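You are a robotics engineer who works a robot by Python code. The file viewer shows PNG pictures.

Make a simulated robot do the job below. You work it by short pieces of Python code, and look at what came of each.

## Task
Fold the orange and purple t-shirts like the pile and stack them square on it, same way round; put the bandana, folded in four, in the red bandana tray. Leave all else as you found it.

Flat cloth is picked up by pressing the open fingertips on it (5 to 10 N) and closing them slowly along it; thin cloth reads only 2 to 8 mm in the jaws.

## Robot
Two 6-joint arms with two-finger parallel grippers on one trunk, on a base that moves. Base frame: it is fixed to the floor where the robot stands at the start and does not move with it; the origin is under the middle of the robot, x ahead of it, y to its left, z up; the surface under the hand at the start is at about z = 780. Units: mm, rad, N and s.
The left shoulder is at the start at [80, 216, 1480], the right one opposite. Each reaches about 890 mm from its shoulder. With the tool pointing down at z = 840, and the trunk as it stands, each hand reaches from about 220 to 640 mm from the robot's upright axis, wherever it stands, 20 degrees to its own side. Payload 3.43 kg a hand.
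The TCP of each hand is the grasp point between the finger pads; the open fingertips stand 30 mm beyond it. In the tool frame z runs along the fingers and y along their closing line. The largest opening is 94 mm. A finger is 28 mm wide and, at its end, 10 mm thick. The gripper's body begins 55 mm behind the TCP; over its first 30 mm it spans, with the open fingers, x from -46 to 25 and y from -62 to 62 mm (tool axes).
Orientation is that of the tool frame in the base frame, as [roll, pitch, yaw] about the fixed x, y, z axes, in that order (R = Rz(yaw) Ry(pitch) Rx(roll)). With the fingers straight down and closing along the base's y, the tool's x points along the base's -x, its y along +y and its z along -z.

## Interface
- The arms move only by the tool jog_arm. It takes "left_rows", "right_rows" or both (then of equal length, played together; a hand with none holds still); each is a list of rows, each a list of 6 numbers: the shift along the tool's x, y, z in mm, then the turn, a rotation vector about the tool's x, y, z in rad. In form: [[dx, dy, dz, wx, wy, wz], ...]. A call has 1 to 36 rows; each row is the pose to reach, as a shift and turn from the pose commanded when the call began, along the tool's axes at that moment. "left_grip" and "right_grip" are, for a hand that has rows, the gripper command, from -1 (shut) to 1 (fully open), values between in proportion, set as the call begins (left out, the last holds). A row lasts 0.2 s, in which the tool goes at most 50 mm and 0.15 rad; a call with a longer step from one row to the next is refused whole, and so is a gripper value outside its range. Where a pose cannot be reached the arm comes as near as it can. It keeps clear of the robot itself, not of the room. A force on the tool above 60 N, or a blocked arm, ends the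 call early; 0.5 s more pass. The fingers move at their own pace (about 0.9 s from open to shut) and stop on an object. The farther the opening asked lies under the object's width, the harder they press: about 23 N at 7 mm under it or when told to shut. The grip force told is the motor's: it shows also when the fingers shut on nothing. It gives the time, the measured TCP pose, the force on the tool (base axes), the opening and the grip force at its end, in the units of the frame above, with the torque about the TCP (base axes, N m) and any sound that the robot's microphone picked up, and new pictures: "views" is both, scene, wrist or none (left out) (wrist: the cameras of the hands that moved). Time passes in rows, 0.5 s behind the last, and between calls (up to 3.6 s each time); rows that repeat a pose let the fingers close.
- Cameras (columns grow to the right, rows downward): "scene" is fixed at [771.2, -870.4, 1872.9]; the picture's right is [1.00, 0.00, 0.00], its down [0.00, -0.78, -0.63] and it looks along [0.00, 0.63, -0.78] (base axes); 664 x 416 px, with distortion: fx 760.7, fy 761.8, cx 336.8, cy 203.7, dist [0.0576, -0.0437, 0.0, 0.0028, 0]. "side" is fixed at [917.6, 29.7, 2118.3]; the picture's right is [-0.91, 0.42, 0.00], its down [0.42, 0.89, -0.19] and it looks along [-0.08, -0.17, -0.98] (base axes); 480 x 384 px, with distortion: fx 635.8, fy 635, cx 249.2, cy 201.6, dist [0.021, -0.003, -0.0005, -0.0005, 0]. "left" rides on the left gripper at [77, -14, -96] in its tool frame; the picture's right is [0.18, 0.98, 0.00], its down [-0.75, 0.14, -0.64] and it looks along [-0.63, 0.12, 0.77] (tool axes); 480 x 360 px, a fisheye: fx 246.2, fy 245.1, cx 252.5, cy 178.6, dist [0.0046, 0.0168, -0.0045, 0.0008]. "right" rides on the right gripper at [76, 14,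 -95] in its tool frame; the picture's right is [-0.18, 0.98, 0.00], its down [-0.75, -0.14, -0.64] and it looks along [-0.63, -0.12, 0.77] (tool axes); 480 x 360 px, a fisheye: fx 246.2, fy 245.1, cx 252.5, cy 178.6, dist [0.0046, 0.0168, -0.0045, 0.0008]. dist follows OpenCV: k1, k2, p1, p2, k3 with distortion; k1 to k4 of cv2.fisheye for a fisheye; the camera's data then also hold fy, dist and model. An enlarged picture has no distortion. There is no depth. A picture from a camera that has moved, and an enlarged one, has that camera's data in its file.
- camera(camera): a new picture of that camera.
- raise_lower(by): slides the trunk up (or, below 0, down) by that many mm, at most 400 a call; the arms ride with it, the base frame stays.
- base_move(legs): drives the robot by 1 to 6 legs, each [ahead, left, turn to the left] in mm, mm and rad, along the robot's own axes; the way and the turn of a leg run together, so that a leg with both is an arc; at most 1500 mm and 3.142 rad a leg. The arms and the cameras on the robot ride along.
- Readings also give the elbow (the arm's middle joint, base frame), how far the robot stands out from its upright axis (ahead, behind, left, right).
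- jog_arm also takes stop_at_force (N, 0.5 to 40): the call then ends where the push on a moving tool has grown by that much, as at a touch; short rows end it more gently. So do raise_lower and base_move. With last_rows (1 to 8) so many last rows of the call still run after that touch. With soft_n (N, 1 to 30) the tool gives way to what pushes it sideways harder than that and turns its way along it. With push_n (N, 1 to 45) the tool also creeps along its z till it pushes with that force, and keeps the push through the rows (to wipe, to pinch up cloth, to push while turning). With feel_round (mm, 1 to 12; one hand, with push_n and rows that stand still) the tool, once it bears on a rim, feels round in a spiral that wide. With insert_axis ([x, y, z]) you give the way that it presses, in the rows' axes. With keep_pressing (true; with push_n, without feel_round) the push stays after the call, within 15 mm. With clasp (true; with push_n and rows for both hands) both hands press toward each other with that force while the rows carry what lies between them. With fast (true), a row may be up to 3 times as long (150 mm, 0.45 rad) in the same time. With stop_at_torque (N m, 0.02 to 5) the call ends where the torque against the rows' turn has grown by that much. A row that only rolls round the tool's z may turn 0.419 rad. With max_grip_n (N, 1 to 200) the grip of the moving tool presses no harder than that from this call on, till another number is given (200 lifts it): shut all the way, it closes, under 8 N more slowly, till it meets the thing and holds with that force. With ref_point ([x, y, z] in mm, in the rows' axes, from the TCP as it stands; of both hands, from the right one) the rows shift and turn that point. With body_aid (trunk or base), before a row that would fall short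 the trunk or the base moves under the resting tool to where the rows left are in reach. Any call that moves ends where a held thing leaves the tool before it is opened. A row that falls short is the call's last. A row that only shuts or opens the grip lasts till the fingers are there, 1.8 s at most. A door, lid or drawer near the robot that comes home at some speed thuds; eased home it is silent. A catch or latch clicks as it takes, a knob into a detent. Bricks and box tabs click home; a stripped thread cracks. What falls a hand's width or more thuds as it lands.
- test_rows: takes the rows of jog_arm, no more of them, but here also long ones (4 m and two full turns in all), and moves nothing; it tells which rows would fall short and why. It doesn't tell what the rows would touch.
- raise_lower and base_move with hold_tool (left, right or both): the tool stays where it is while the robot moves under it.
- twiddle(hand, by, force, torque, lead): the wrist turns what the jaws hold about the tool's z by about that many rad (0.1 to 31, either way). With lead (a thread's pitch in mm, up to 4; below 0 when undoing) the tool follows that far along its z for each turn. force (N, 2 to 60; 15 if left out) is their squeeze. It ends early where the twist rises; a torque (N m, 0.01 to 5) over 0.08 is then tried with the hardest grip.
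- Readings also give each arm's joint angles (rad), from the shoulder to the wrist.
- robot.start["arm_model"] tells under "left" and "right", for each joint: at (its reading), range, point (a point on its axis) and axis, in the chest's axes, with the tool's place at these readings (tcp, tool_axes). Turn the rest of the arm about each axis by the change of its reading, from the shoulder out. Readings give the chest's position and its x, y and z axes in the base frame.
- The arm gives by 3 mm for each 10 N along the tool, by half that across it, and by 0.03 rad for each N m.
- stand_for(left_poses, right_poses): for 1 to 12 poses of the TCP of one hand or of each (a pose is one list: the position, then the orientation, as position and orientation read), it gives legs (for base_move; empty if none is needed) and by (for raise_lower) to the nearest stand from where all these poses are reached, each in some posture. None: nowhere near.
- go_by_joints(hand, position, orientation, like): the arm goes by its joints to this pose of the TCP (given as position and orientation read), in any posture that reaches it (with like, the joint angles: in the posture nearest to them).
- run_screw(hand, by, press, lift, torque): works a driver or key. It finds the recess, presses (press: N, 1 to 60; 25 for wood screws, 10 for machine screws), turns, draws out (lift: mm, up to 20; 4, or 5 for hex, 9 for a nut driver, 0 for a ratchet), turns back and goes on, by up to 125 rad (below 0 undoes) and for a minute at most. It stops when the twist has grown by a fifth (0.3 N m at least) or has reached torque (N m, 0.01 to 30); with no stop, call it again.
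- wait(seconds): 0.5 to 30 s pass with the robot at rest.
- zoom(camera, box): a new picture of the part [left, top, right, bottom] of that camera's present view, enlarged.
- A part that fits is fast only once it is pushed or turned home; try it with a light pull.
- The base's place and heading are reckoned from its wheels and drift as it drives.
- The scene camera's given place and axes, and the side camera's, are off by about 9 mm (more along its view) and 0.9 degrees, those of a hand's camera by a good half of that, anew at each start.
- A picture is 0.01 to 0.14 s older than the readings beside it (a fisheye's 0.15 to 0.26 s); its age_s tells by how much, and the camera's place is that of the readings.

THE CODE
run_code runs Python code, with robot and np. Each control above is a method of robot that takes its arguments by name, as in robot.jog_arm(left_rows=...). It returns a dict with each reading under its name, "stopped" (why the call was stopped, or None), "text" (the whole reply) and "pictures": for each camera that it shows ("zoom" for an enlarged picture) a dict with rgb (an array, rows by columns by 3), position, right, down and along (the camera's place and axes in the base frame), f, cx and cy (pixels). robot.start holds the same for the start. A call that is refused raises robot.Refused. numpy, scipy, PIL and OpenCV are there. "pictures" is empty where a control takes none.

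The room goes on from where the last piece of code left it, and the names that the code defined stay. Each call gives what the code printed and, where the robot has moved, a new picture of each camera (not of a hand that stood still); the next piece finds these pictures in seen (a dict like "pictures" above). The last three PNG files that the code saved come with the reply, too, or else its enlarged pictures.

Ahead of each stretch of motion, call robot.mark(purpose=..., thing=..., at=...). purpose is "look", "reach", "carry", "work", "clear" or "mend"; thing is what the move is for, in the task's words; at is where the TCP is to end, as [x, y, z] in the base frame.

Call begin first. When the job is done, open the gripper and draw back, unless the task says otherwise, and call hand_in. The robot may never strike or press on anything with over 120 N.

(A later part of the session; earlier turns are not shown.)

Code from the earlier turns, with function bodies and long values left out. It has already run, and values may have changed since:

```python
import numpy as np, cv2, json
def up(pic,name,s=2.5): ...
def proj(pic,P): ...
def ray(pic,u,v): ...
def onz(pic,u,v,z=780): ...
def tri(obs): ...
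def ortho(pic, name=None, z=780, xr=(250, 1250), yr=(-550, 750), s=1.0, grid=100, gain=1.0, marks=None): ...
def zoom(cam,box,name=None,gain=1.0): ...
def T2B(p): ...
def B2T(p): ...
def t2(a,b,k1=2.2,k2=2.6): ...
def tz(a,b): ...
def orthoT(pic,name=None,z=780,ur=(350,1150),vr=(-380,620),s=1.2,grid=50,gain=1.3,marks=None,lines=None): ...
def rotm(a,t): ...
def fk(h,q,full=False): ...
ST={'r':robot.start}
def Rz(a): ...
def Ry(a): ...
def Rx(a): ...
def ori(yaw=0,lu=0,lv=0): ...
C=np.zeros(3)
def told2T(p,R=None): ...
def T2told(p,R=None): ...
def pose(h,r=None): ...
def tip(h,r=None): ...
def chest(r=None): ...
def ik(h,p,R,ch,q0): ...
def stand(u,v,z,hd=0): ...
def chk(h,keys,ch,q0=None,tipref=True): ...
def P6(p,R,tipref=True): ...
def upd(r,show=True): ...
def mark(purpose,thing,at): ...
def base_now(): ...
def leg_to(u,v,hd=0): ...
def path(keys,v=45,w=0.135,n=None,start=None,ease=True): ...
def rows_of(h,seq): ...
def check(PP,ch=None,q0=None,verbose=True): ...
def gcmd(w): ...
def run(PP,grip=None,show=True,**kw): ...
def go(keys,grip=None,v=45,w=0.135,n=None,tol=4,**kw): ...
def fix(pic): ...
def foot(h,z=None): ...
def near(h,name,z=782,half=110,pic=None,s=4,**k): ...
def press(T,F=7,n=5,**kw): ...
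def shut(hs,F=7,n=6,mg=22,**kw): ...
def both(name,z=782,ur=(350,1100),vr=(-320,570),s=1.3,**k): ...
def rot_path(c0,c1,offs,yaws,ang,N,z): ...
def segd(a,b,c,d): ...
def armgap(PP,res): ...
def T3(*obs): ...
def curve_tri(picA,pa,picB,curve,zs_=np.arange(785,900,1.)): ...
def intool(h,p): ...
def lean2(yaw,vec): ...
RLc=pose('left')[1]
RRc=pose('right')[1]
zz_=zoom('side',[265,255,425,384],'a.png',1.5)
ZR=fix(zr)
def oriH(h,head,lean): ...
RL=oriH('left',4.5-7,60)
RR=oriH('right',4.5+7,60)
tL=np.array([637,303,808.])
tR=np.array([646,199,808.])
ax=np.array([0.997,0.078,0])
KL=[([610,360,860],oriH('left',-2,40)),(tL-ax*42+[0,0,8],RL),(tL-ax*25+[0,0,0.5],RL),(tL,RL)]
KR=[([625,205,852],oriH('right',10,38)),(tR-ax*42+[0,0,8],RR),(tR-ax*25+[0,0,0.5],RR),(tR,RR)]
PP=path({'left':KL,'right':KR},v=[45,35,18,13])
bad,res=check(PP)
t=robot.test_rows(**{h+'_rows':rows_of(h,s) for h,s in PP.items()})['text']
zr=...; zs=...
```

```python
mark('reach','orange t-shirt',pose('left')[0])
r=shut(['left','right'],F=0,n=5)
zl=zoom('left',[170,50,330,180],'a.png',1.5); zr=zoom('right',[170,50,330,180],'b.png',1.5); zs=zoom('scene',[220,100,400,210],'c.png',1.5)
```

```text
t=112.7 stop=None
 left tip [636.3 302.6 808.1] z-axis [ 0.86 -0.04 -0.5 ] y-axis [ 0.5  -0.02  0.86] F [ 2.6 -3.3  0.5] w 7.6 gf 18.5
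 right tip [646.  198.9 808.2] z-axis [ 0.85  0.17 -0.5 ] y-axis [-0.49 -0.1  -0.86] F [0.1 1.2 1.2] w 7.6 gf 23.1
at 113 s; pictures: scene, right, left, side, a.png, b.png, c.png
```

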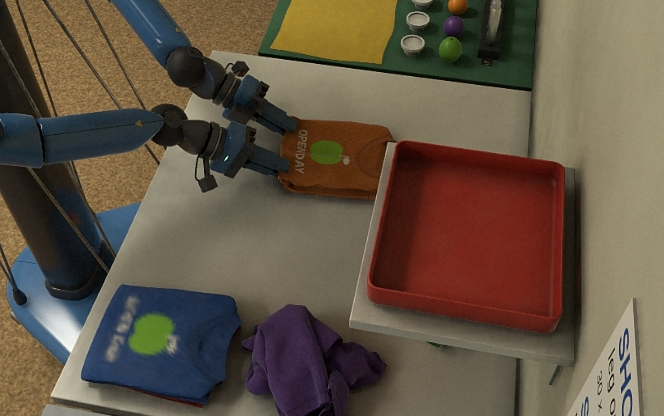

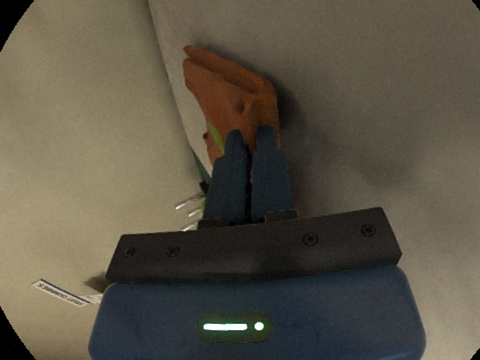

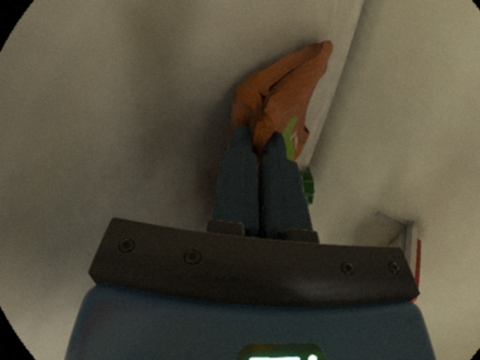

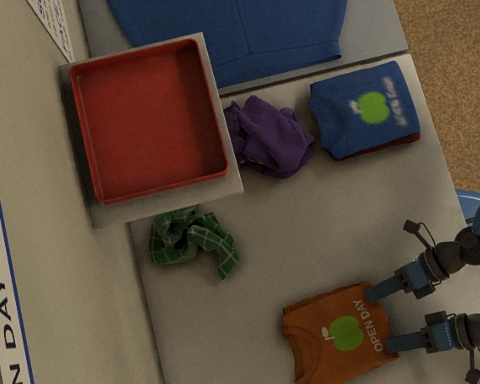

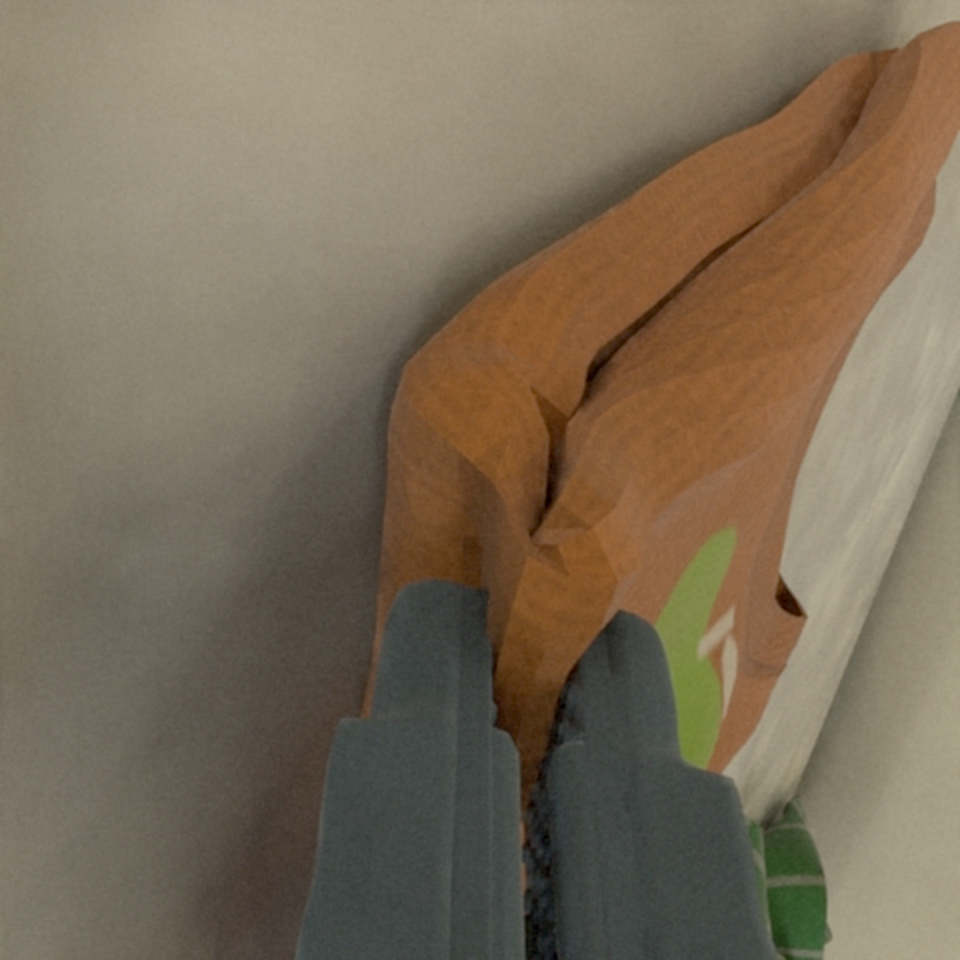

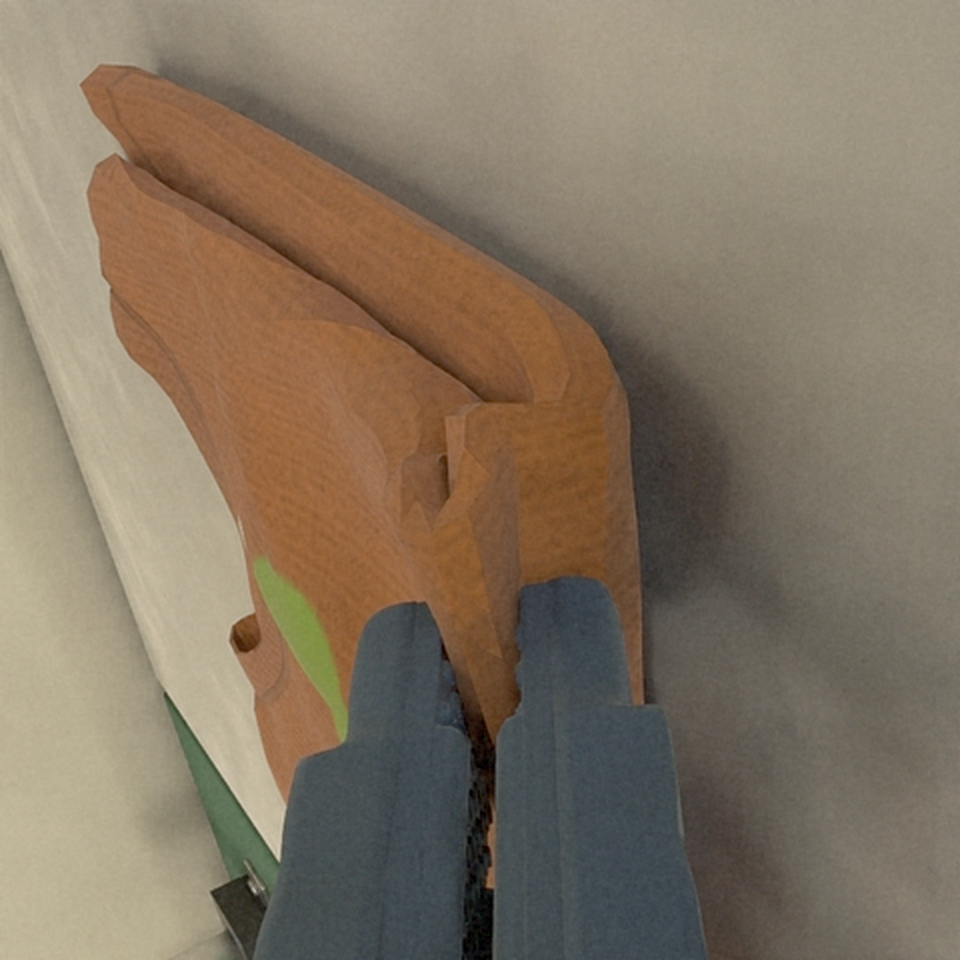

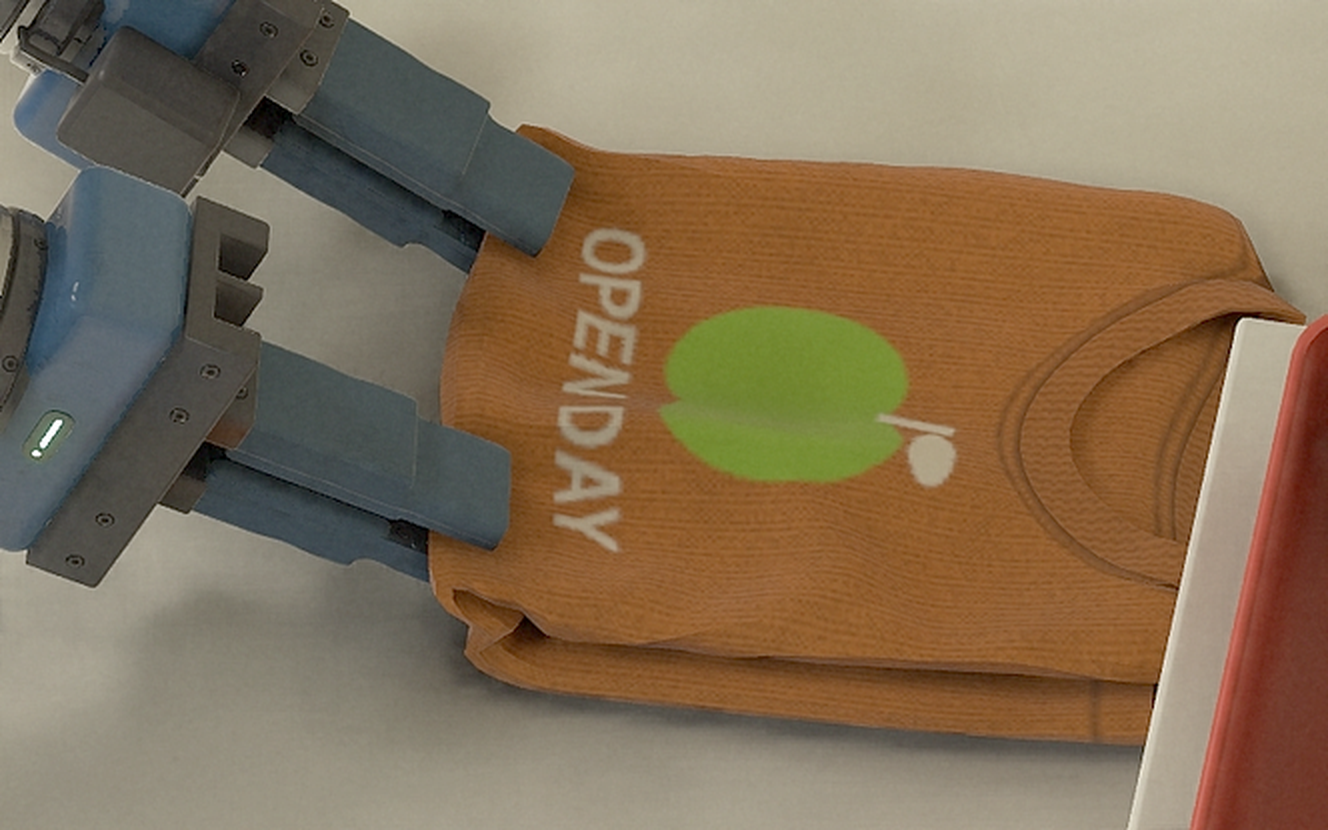

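```python
def pair(u,v,z,lean,head=0,half=52.3,out=7):
    c=np.array([u,v,z],float); d=Rz(head)@np.array([0,half,0])
    return (c+d,oriH('left',head-out,lean)),(c-d,oriH('right',head+out,lean))
def pairkeys(L): 
    K=[pair(*a) for a in L]; return {'left':[k[0] for k in K],'right':[k[1] for k in K]}
mark('carry','orange t-shirt',[670,300,1035])
r=go(pairkeys([(645,251,870,66,4),(675,250,960,78,2),(700,248,1030,88,0)]),v=28)
zs=zoom('scene',[200,20,420,220],'a.png',1.5); zr=zoom('right',[150,0,480,250],'b.png',1.5)
```

```text
left rows 10 max err 0.0 at 0 elbow zmin 1051 qmin [-0.72 -0.39  1.66 -1.33 -0.67 -0.29] qmax [-0.56 -0.34  1.99 -1.06 -0.44 -0.25]
right rows 10 max err 0.0 at 7 elbow zmin 1048 qmin [-0.7  -0.37  1.64 -1.36 -0.57 -0.42] qmax [-0.65 -0.31  1.97 -0.96 -0.52 -0.22]
min wrist dist 155, tcp dist 111
t=115.2 stop=None
 left tip [ 699.9  300.7 1030.8] z-axis [ 0.99 -0.12 -0.03] y-axis [ 0.03 -0.    1.  ] F [ 2.4 -3.1 -0.5] w 7.2 gf 17.9
 right tip [ 698.8  195.7 1030.3] z-axis [ 0.99  0.12 -0.03] y-axis [-0.03 -0.   -1.  ] F [-0.2 -0.   0.7] w 7.2 gf 22.8
at 117 s; pictures: scene, right, left, side, a.png, b.png
```

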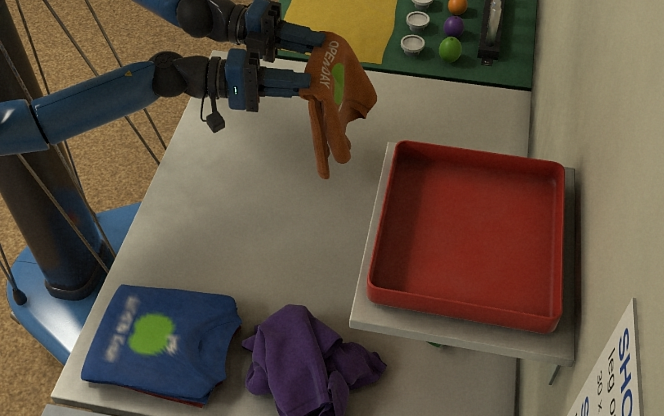

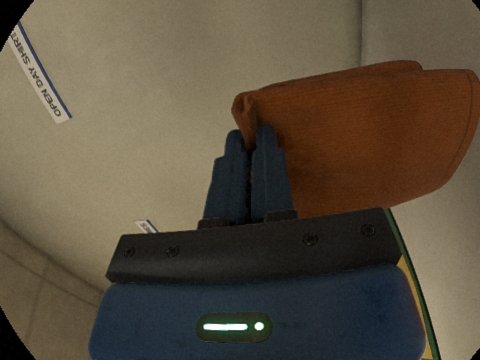

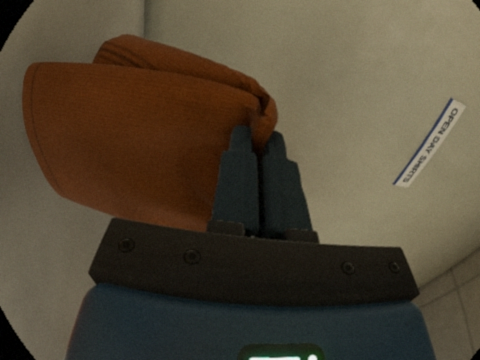

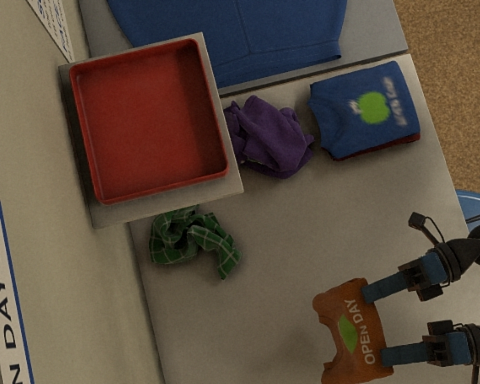

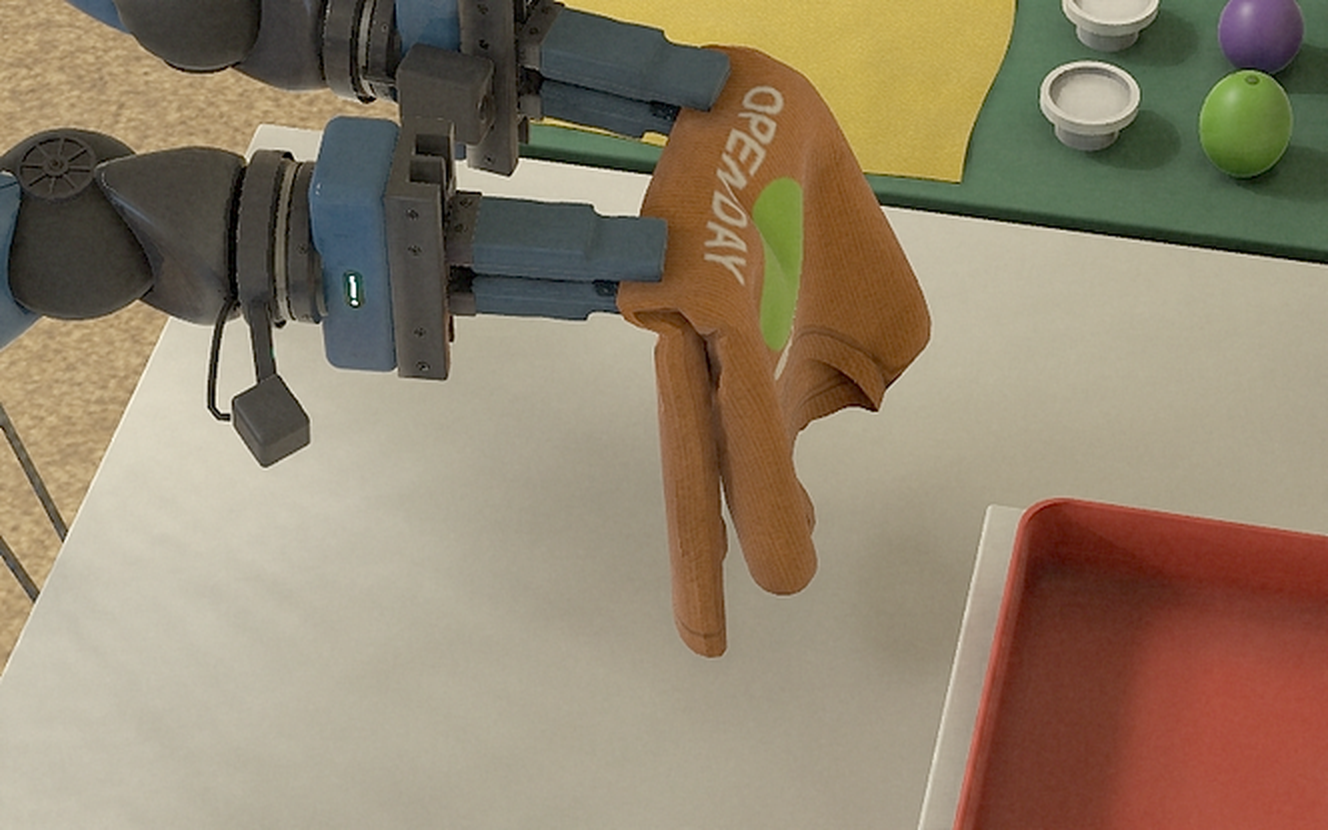

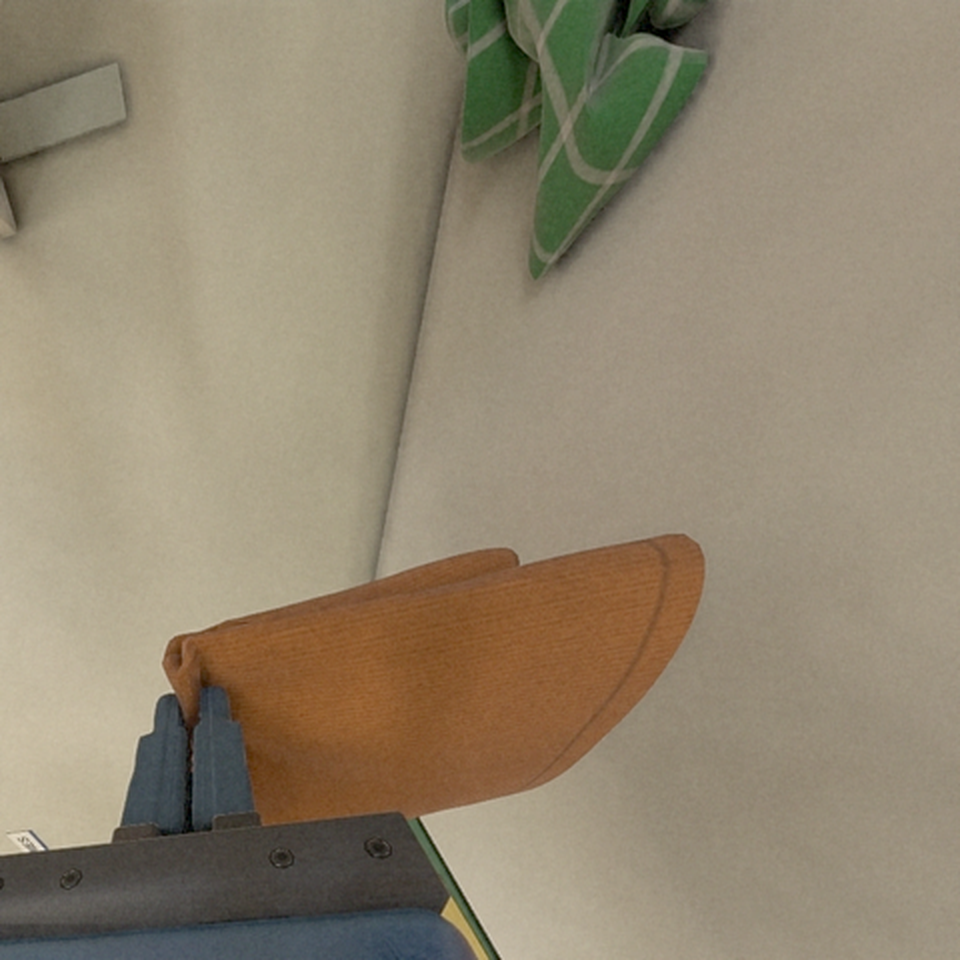

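```python
ZR=fix(zr)
print('hem R corner',T3((zs,710,656),(ZR,692,538)))
print('shoulder R',T3((zs,785,594),(ZR,512,552)))
zz_=zoom('side',[280,250,440,384],'a.png',1.5)
zp=zoom('side',[295,50,435,170]); orthoT(zp,'b.png',z=812,ur=(400,700),vr=(-320,-60),s=3,grid=20)
zp2=zoom('scene',[65,270,265,416]); orthoT(zp2,'c.png',z=812,ur=(400,700),vr=(-320,-60),s=3,grid=20)
for b in [(-20,-170),(-60,-170)]:
    ch=stand(b[0],b[1],1405); print(b)
    K=pairkeys([(640,-185,1030,88,0),(560,-185,940,85,0),(458,-185,828,76,0),(410,-185,826,76,0)])
    for h in K: chk(h,K[h],ch)
```

```text
hem R corner (array([726., 175., 829.]), array([6., 6.]))
shoulder R (array([757., 180., 871.]), array([6.2, 6.2]))
(-20, -170)
left [ 610. -129. 1031.] err 0.0 [-0.41  0.06  1.6  -1.16 -0.31 -0.42] elb [ 113.   23. 1046.] wr [ 407. -104. 1038.]
left [ 530. -129.  943.] err 0.0 [-0.51 -0.11  1.54 -1.68 -0.39  0.15] elb [  58.   47. 1041.] wr [ 328. -104.  961.]
left [ 429. -129.  835.] err 0.0 [-0.72 -0.24  1.4  -1.74 -0.59  0.37] elb [  23.   78. 1044.] wr [ 232. -105.  885.]
left [ 381. -129.  833.] err 0.0 [-0.88 -0.32  1.46 -1.68 -0.74  0.38] elb [  10.  106. 1049.] wr [ 184. -105.  883.]
right [ 610. -241. 1031.] err 0.0 [-0.33  0.03  1.64 -1.01 -0.25 -0.57] elb [ 105. -370. 1044.] wr [ 407. -266. 1038.]
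right [ 530. -241.  943.] err 0.0 [-0.42 -0.15  1.58 -1.72 -0.3   0.19] elb [  45. -392. 1041.] wr [ 328. -266.  961.]
right [ 429. -241.  835.] err 0.0 [-0.61 -0.28  1.44 -1.84 -0.49  0.43] elb [   6. -423. 1047.] wr [ 232. -265.  885.]
right [ 381. -241.  833.] err 0.0 [-0.77 -0.37  1.49 -1.77 -0.64  0.43] elb [ -10. -453. 1054.] wr [ 184. -265.  883.]
(-60, -170)
left [ 610. -129. 1031.] err 0.0 [-0.37  0.16  1.47 -1.18 -0.27 -0.39] elb [ 109.   11. 1054.] wr [ 407. -104. 1038.]
left [ 530. -129.  943.] err 0.0 [-0.45 -0.01  1.44 -1.72 -0.33  0.19] elb [  50.   31. 1042.] wr [ 328. -104.  960.]
left [ 429. -129.  835.] err 0.0 [-0.62 -0.15  1.33 -1.8  -0.49  0.39] elb [   4.   57. 1041.] wr [ 232. -105.  885.]
left [ 381. -129.  833.] err 0.0 [-0.74 -0.25  1.4  -1.74 -0.61  0.38] elb [ -19.   82. 1045.] wr [ 184. -105.  883.]
right [ 610. -241. 1031.] err 0.0 [-0.3   0.14  1.51 -1.02 -0.21 -0.56] elb [ 102. -360. 1051.] wr [ 407. -266. 1038.]
right [ 530. -241.  943.] err 0.0 [-0.37 -0.04  1.47 -1.76 -0.25  0.22] elb [  39. -378. 1041.] wr [ 328. -266.  961.]
right [ 429. -241.  835.] err 0.0 [-0.52 -0.2   1.37 -1.89 -0.4   0.45] elb [ -10. -403. 1043.] wr [ 232. -265.  885.]
right [ 381. -241.  833.] err 0.0 [-0.63 -0.3   1.44 -1.84 -0.52  0.44] elb [ -37. -427. 1048.] wr [ 184. -265.  883.]
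at 118 s; pictures: a.png, b.png, c.png
```

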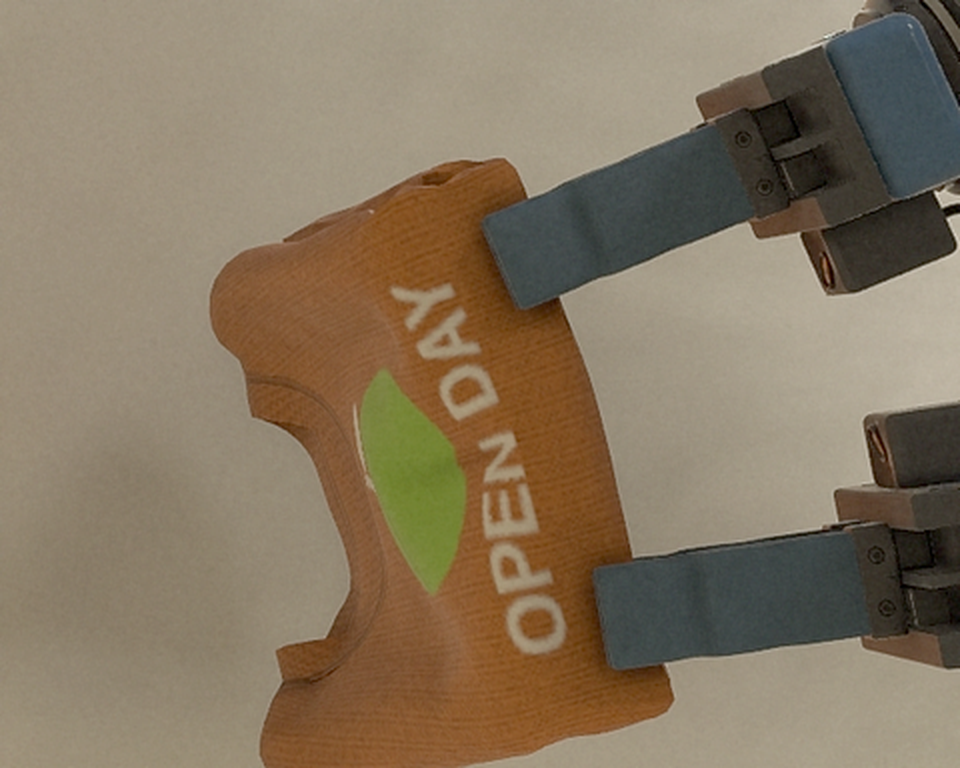

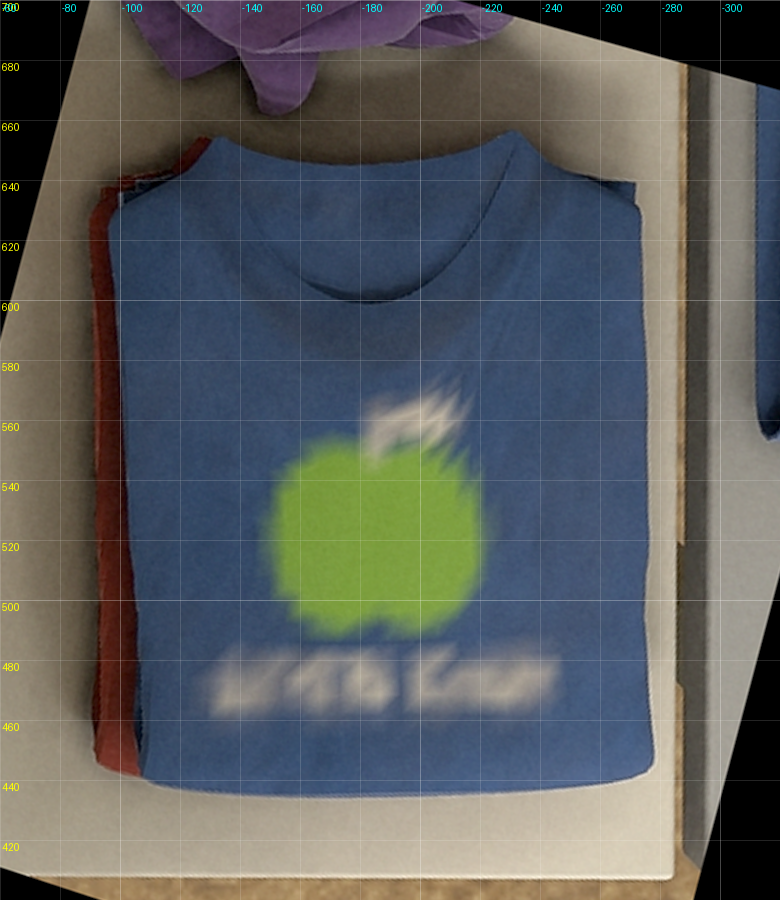

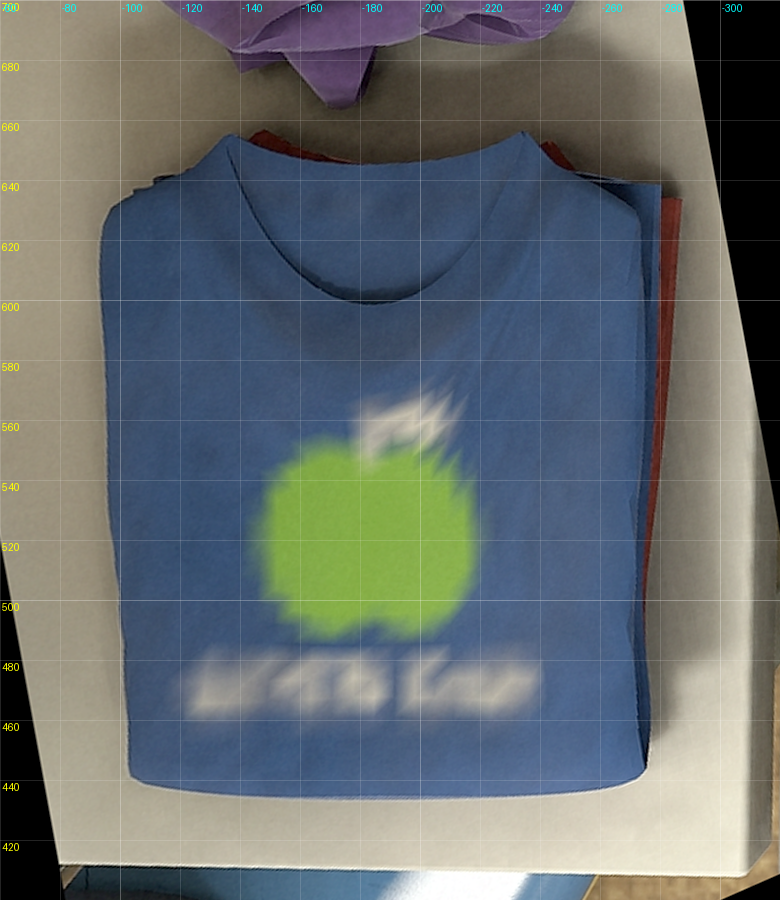

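```python
mark('carry','orange t-shirt',[460,-100,1055])
r=upd(robot.raise_lower(by=25),False)
r=upd(robot.base_move(legs=[leg_to(-20,-175)])); print(base_now())
zs=zoom('scene',[0,150,330,416],'a.png',1.5); zz_=zoom('side',[280,20,480,200],'b.png',1.5)
```

```text
t=122.9 stop=None
 left tip [ 479.7 -123.3 1055.6] z-axis [ 0.99 -0.14 -0.03] y-axis [ 0.03 -0.    1.  ] F [ 1.  -4.4  1.3] w 7.2 gf 17.9
 right tip [ 477.5 -227.9 1055. ] z-axis [ 0.99  0.1  -0.03] y-axis [-0.03 -0.   -1.  ] F [-0.2  1.1  1.1] w 7.2 gf 23.3
[ -30.01428737 -181.48526023   -0.24242343]
at 124 s; pictures: scene, right, left, side, a.png, b.png
```

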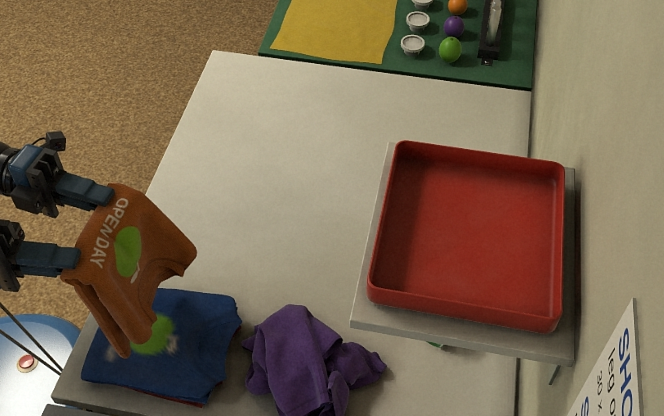

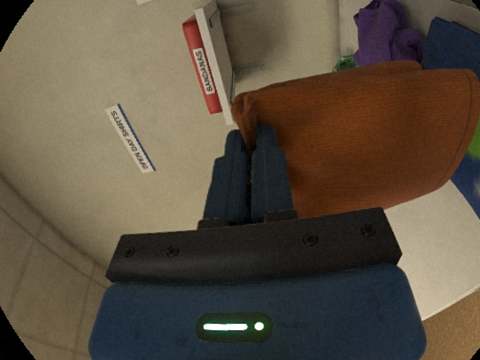

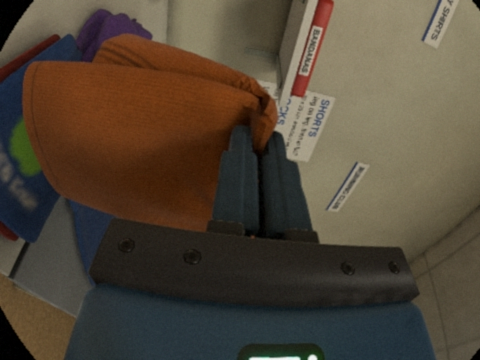

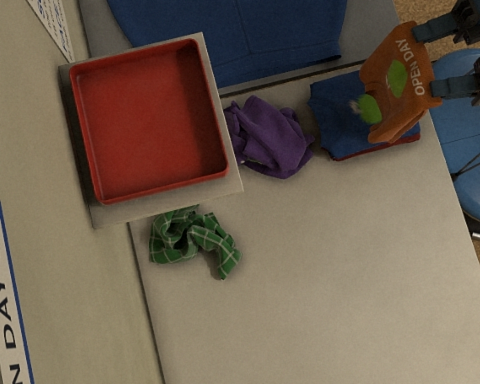

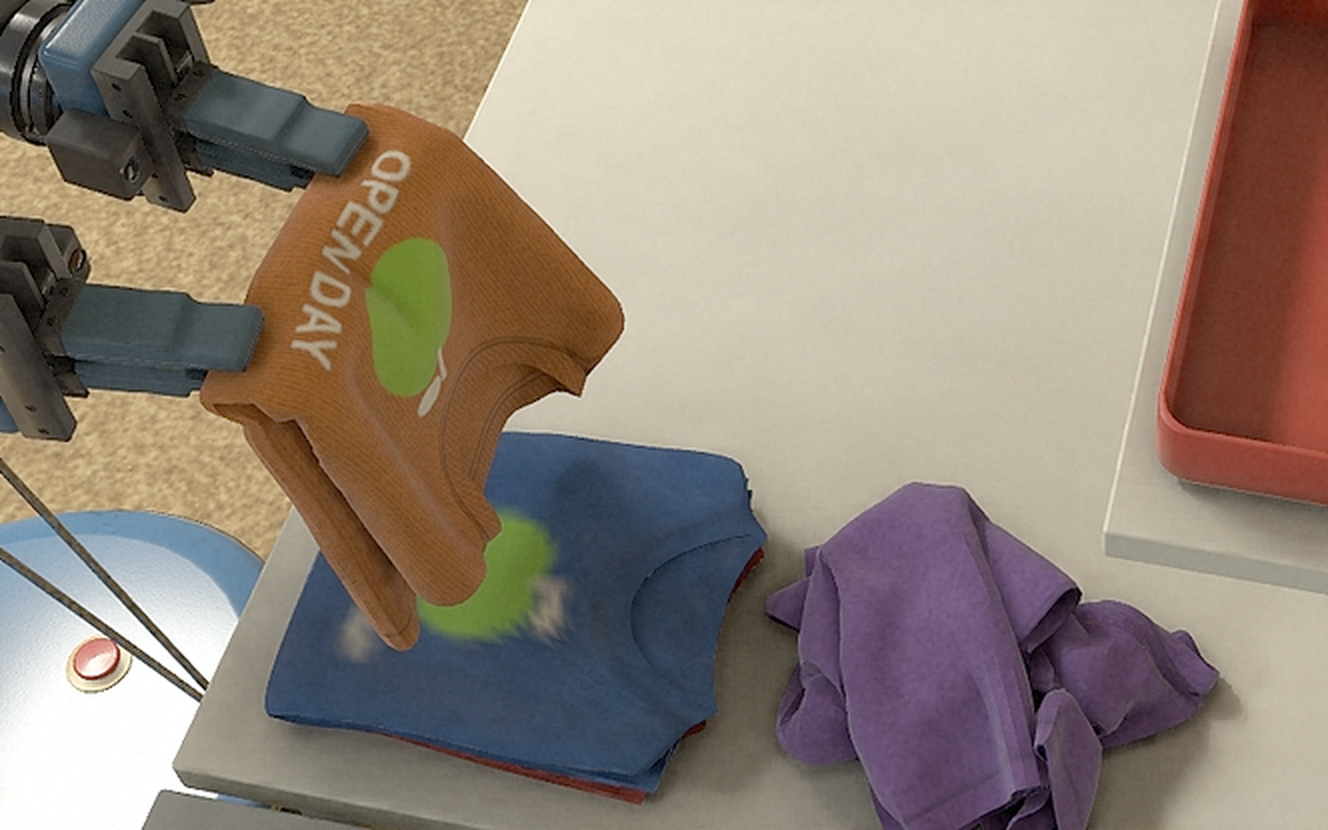

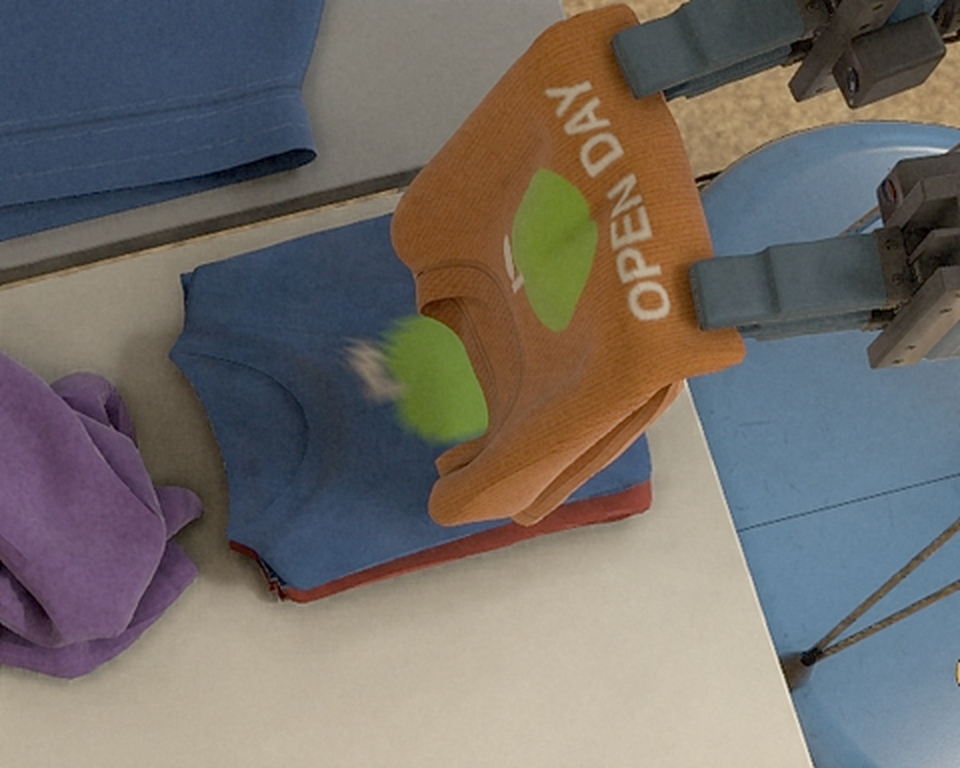

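```python
def ftip(h,sx,sy,outer=True):
    p,R=pose(h); w=ST['r'][h+'_gripper_width']; return p+30*R[:,2]+R[:,0]*14*sx+R[:,1]*sy*(w/2+(10 if outer else 0))
a=T3((zs,368,120),(zz_,700,328)); b=T3((zs,342,172),(zz_,692,264)); c=T3((zs,262,308),(zz_,636,96)); d=T3((zs,248,370),(zz_,613,36))
print(a,b,c,d)
print(ftip('left',1,1).round(),ftip('left',-1,1).round(),ftip('right',-1,-1).round(),ftip('right',1,-1).round())
print('hem L',T3((zz_,530,523),(zs,0,0)) if 0 else '')
_=zoom('left',[260,0,380,220],'a.png',1.2); _=zoom('right',[80,0,260,190],'b.png',1.2)
for c in('left','right'): seen[c]=robot.camera(camera=c)['pictures'][c]
orthoT(fix(seen['right']),'c.png',z=812,ur=(400,900),vr=(-420,60),s=1.8,lines=[[(434,-104),(434,-275),(630,-274),(656,-232),(654,-133),(630,-96),(434,-104)]])
```

```text
(array([ 491., -104., 1068.]), array([0.1, 0.1])) (array([ 486., -132., 1064.]), array([1.9, 1.9])) (array([ 484., -208., 1066.]), array([0.6, 0.6])) (array([ 486., -237., 1063.]), array([1.6, 1.6]))
[ 482. -110. 1069.] [ 478. -137. 1069.] [ 476. -214. 1069.] [ 479. -242. 1069.]
hem L
at 124 s; pictures: a.png, b.png, c.png
```

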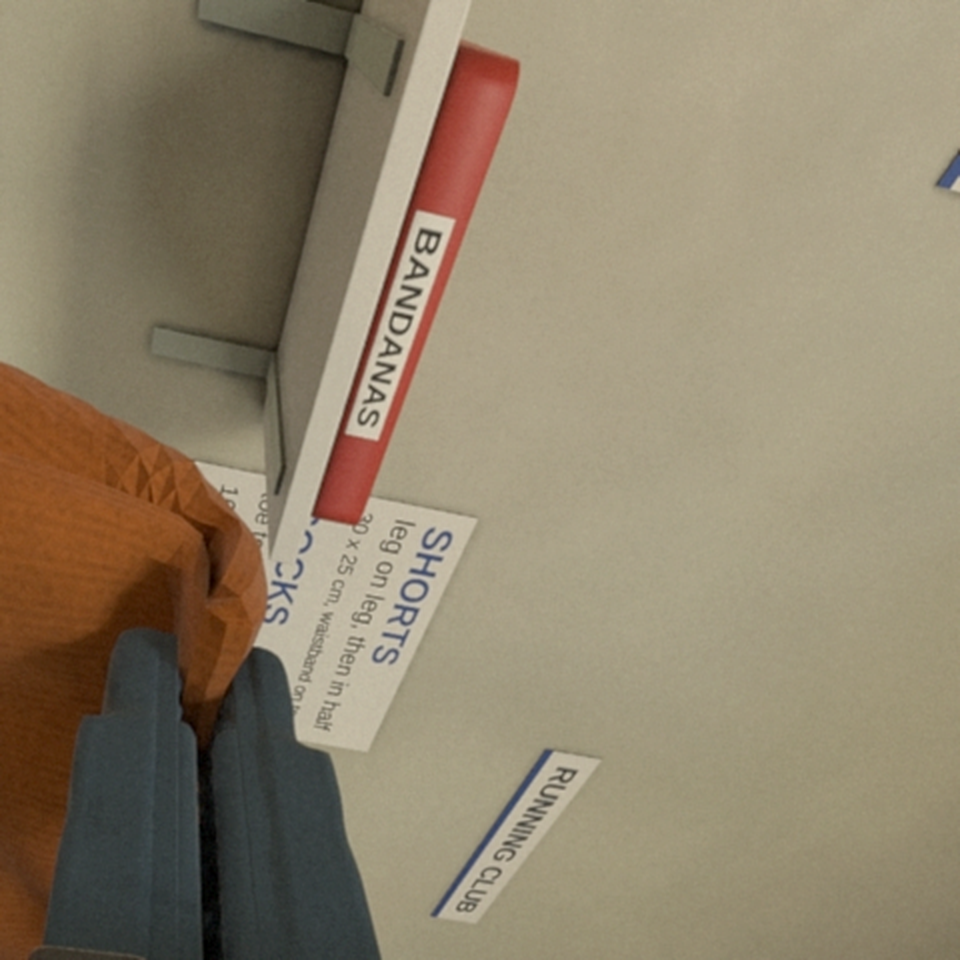

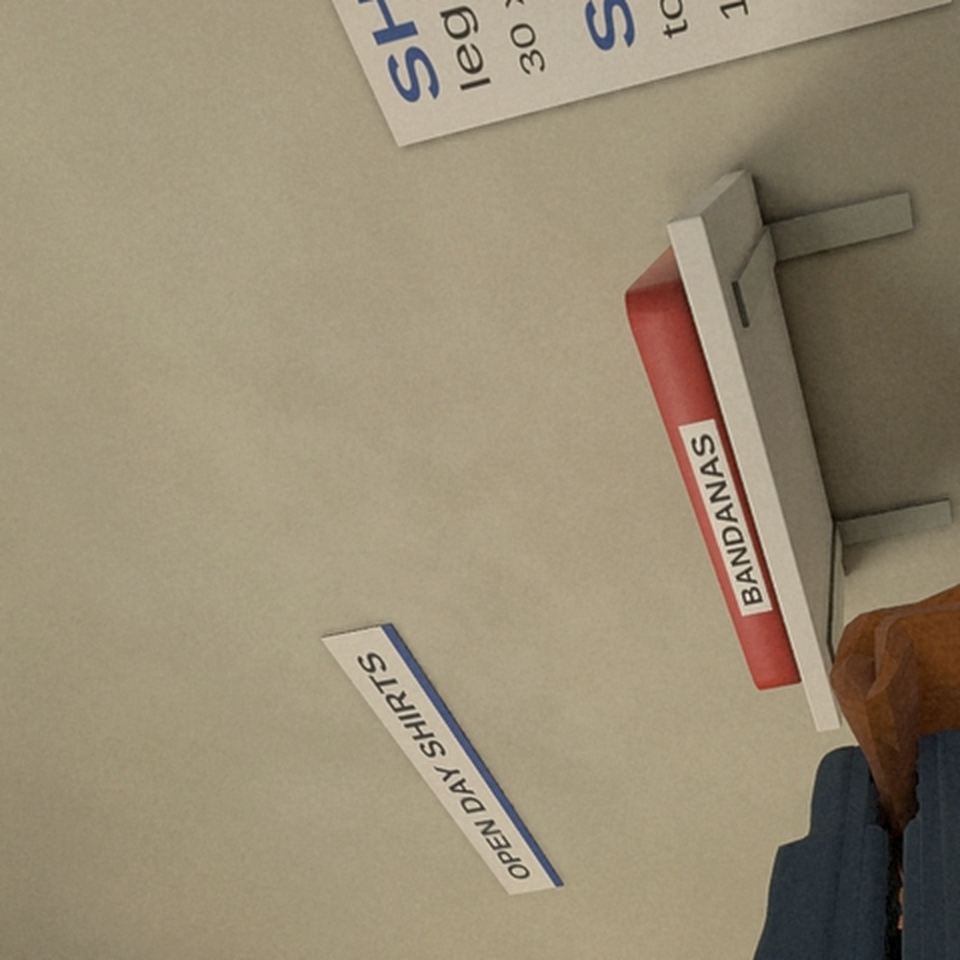

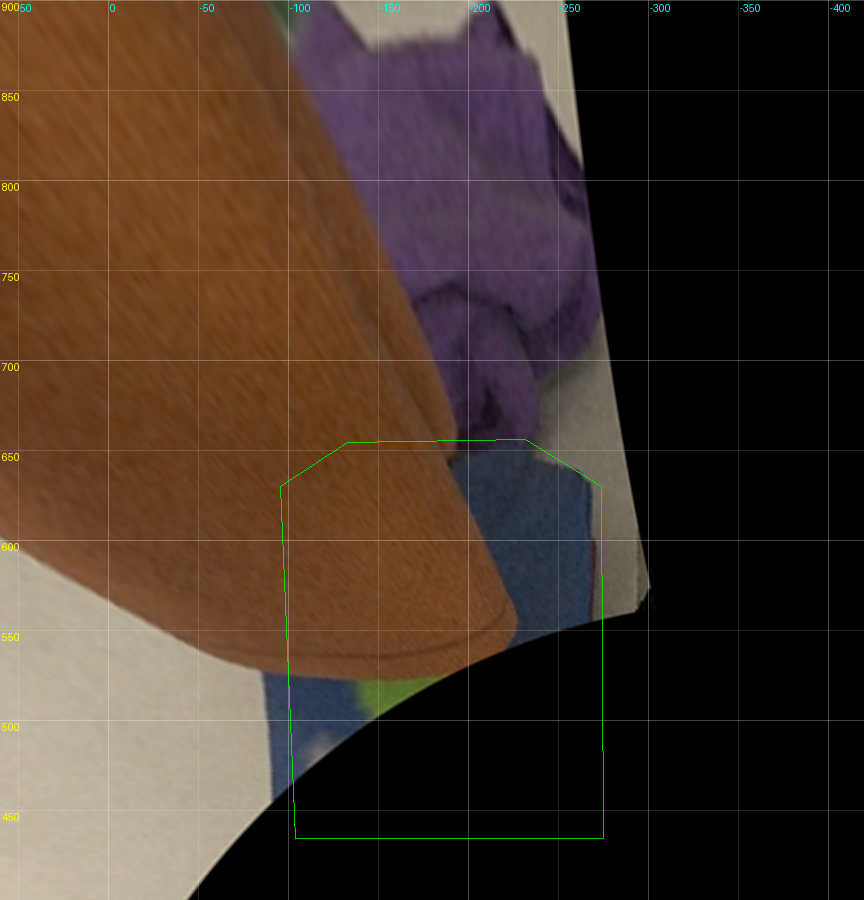

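```python
C[0]+=6; C[1]+=3
mark('carry','orange t-shirt',[427,-132,840])
r=go(pairkeys([(600,-182,1045,88,0.5),(628,-182,1026,88,0.5),(620,-182,1009,88,0.5),(588,-182,994,87,0.5),(540,-183,953,84,0.5),(494,-183,897,80,0.5)]),v=[35,20,12,16,20,20])
zs=zoom('scene',[20,220,300,416],'a.png',1.5); zz_=zoom('side',[280,30,460,190],'b.png',1.5)
```

```text
left rows 17 max err 0.0 at 6 elbow zmin 1065 qmin [-0.59 -0.29  1.49 -1.77 -0.49 -0.37] qmax [-0.39  0.02  1.95 -1.21 -0.28  0.32]
right rows 17 max err 0.0 at 1 elbow zmin 1065 qmin [-0.59 -0.27  1.5  -1.81 -0.49 -0.4 ] qmax [-0.37  0.02  1.93 -1.18 -0.24  0.34]
min wrist dist 161, tcp dist 112
t=128.4 stop=None
 left tip [ 493.4 -130.   896.9] z-axis [ 0.98 -0.11 -0.18] y-axis [ 0.17 -0.02  0.98] F [ 3.4 -2.9  0. ] w 7.2 gf 18.3
 right tip [ 494.8 -234.1  897.6] z-axis [ 0.98  0.13 -0.18] y-axis [-0.17 -0.03 -0.98] F [-1.1  0.4  0.9] w 7.2 gf 23.0
at 129 s; pictures: scene, right, left, side, a.png, b.png
```

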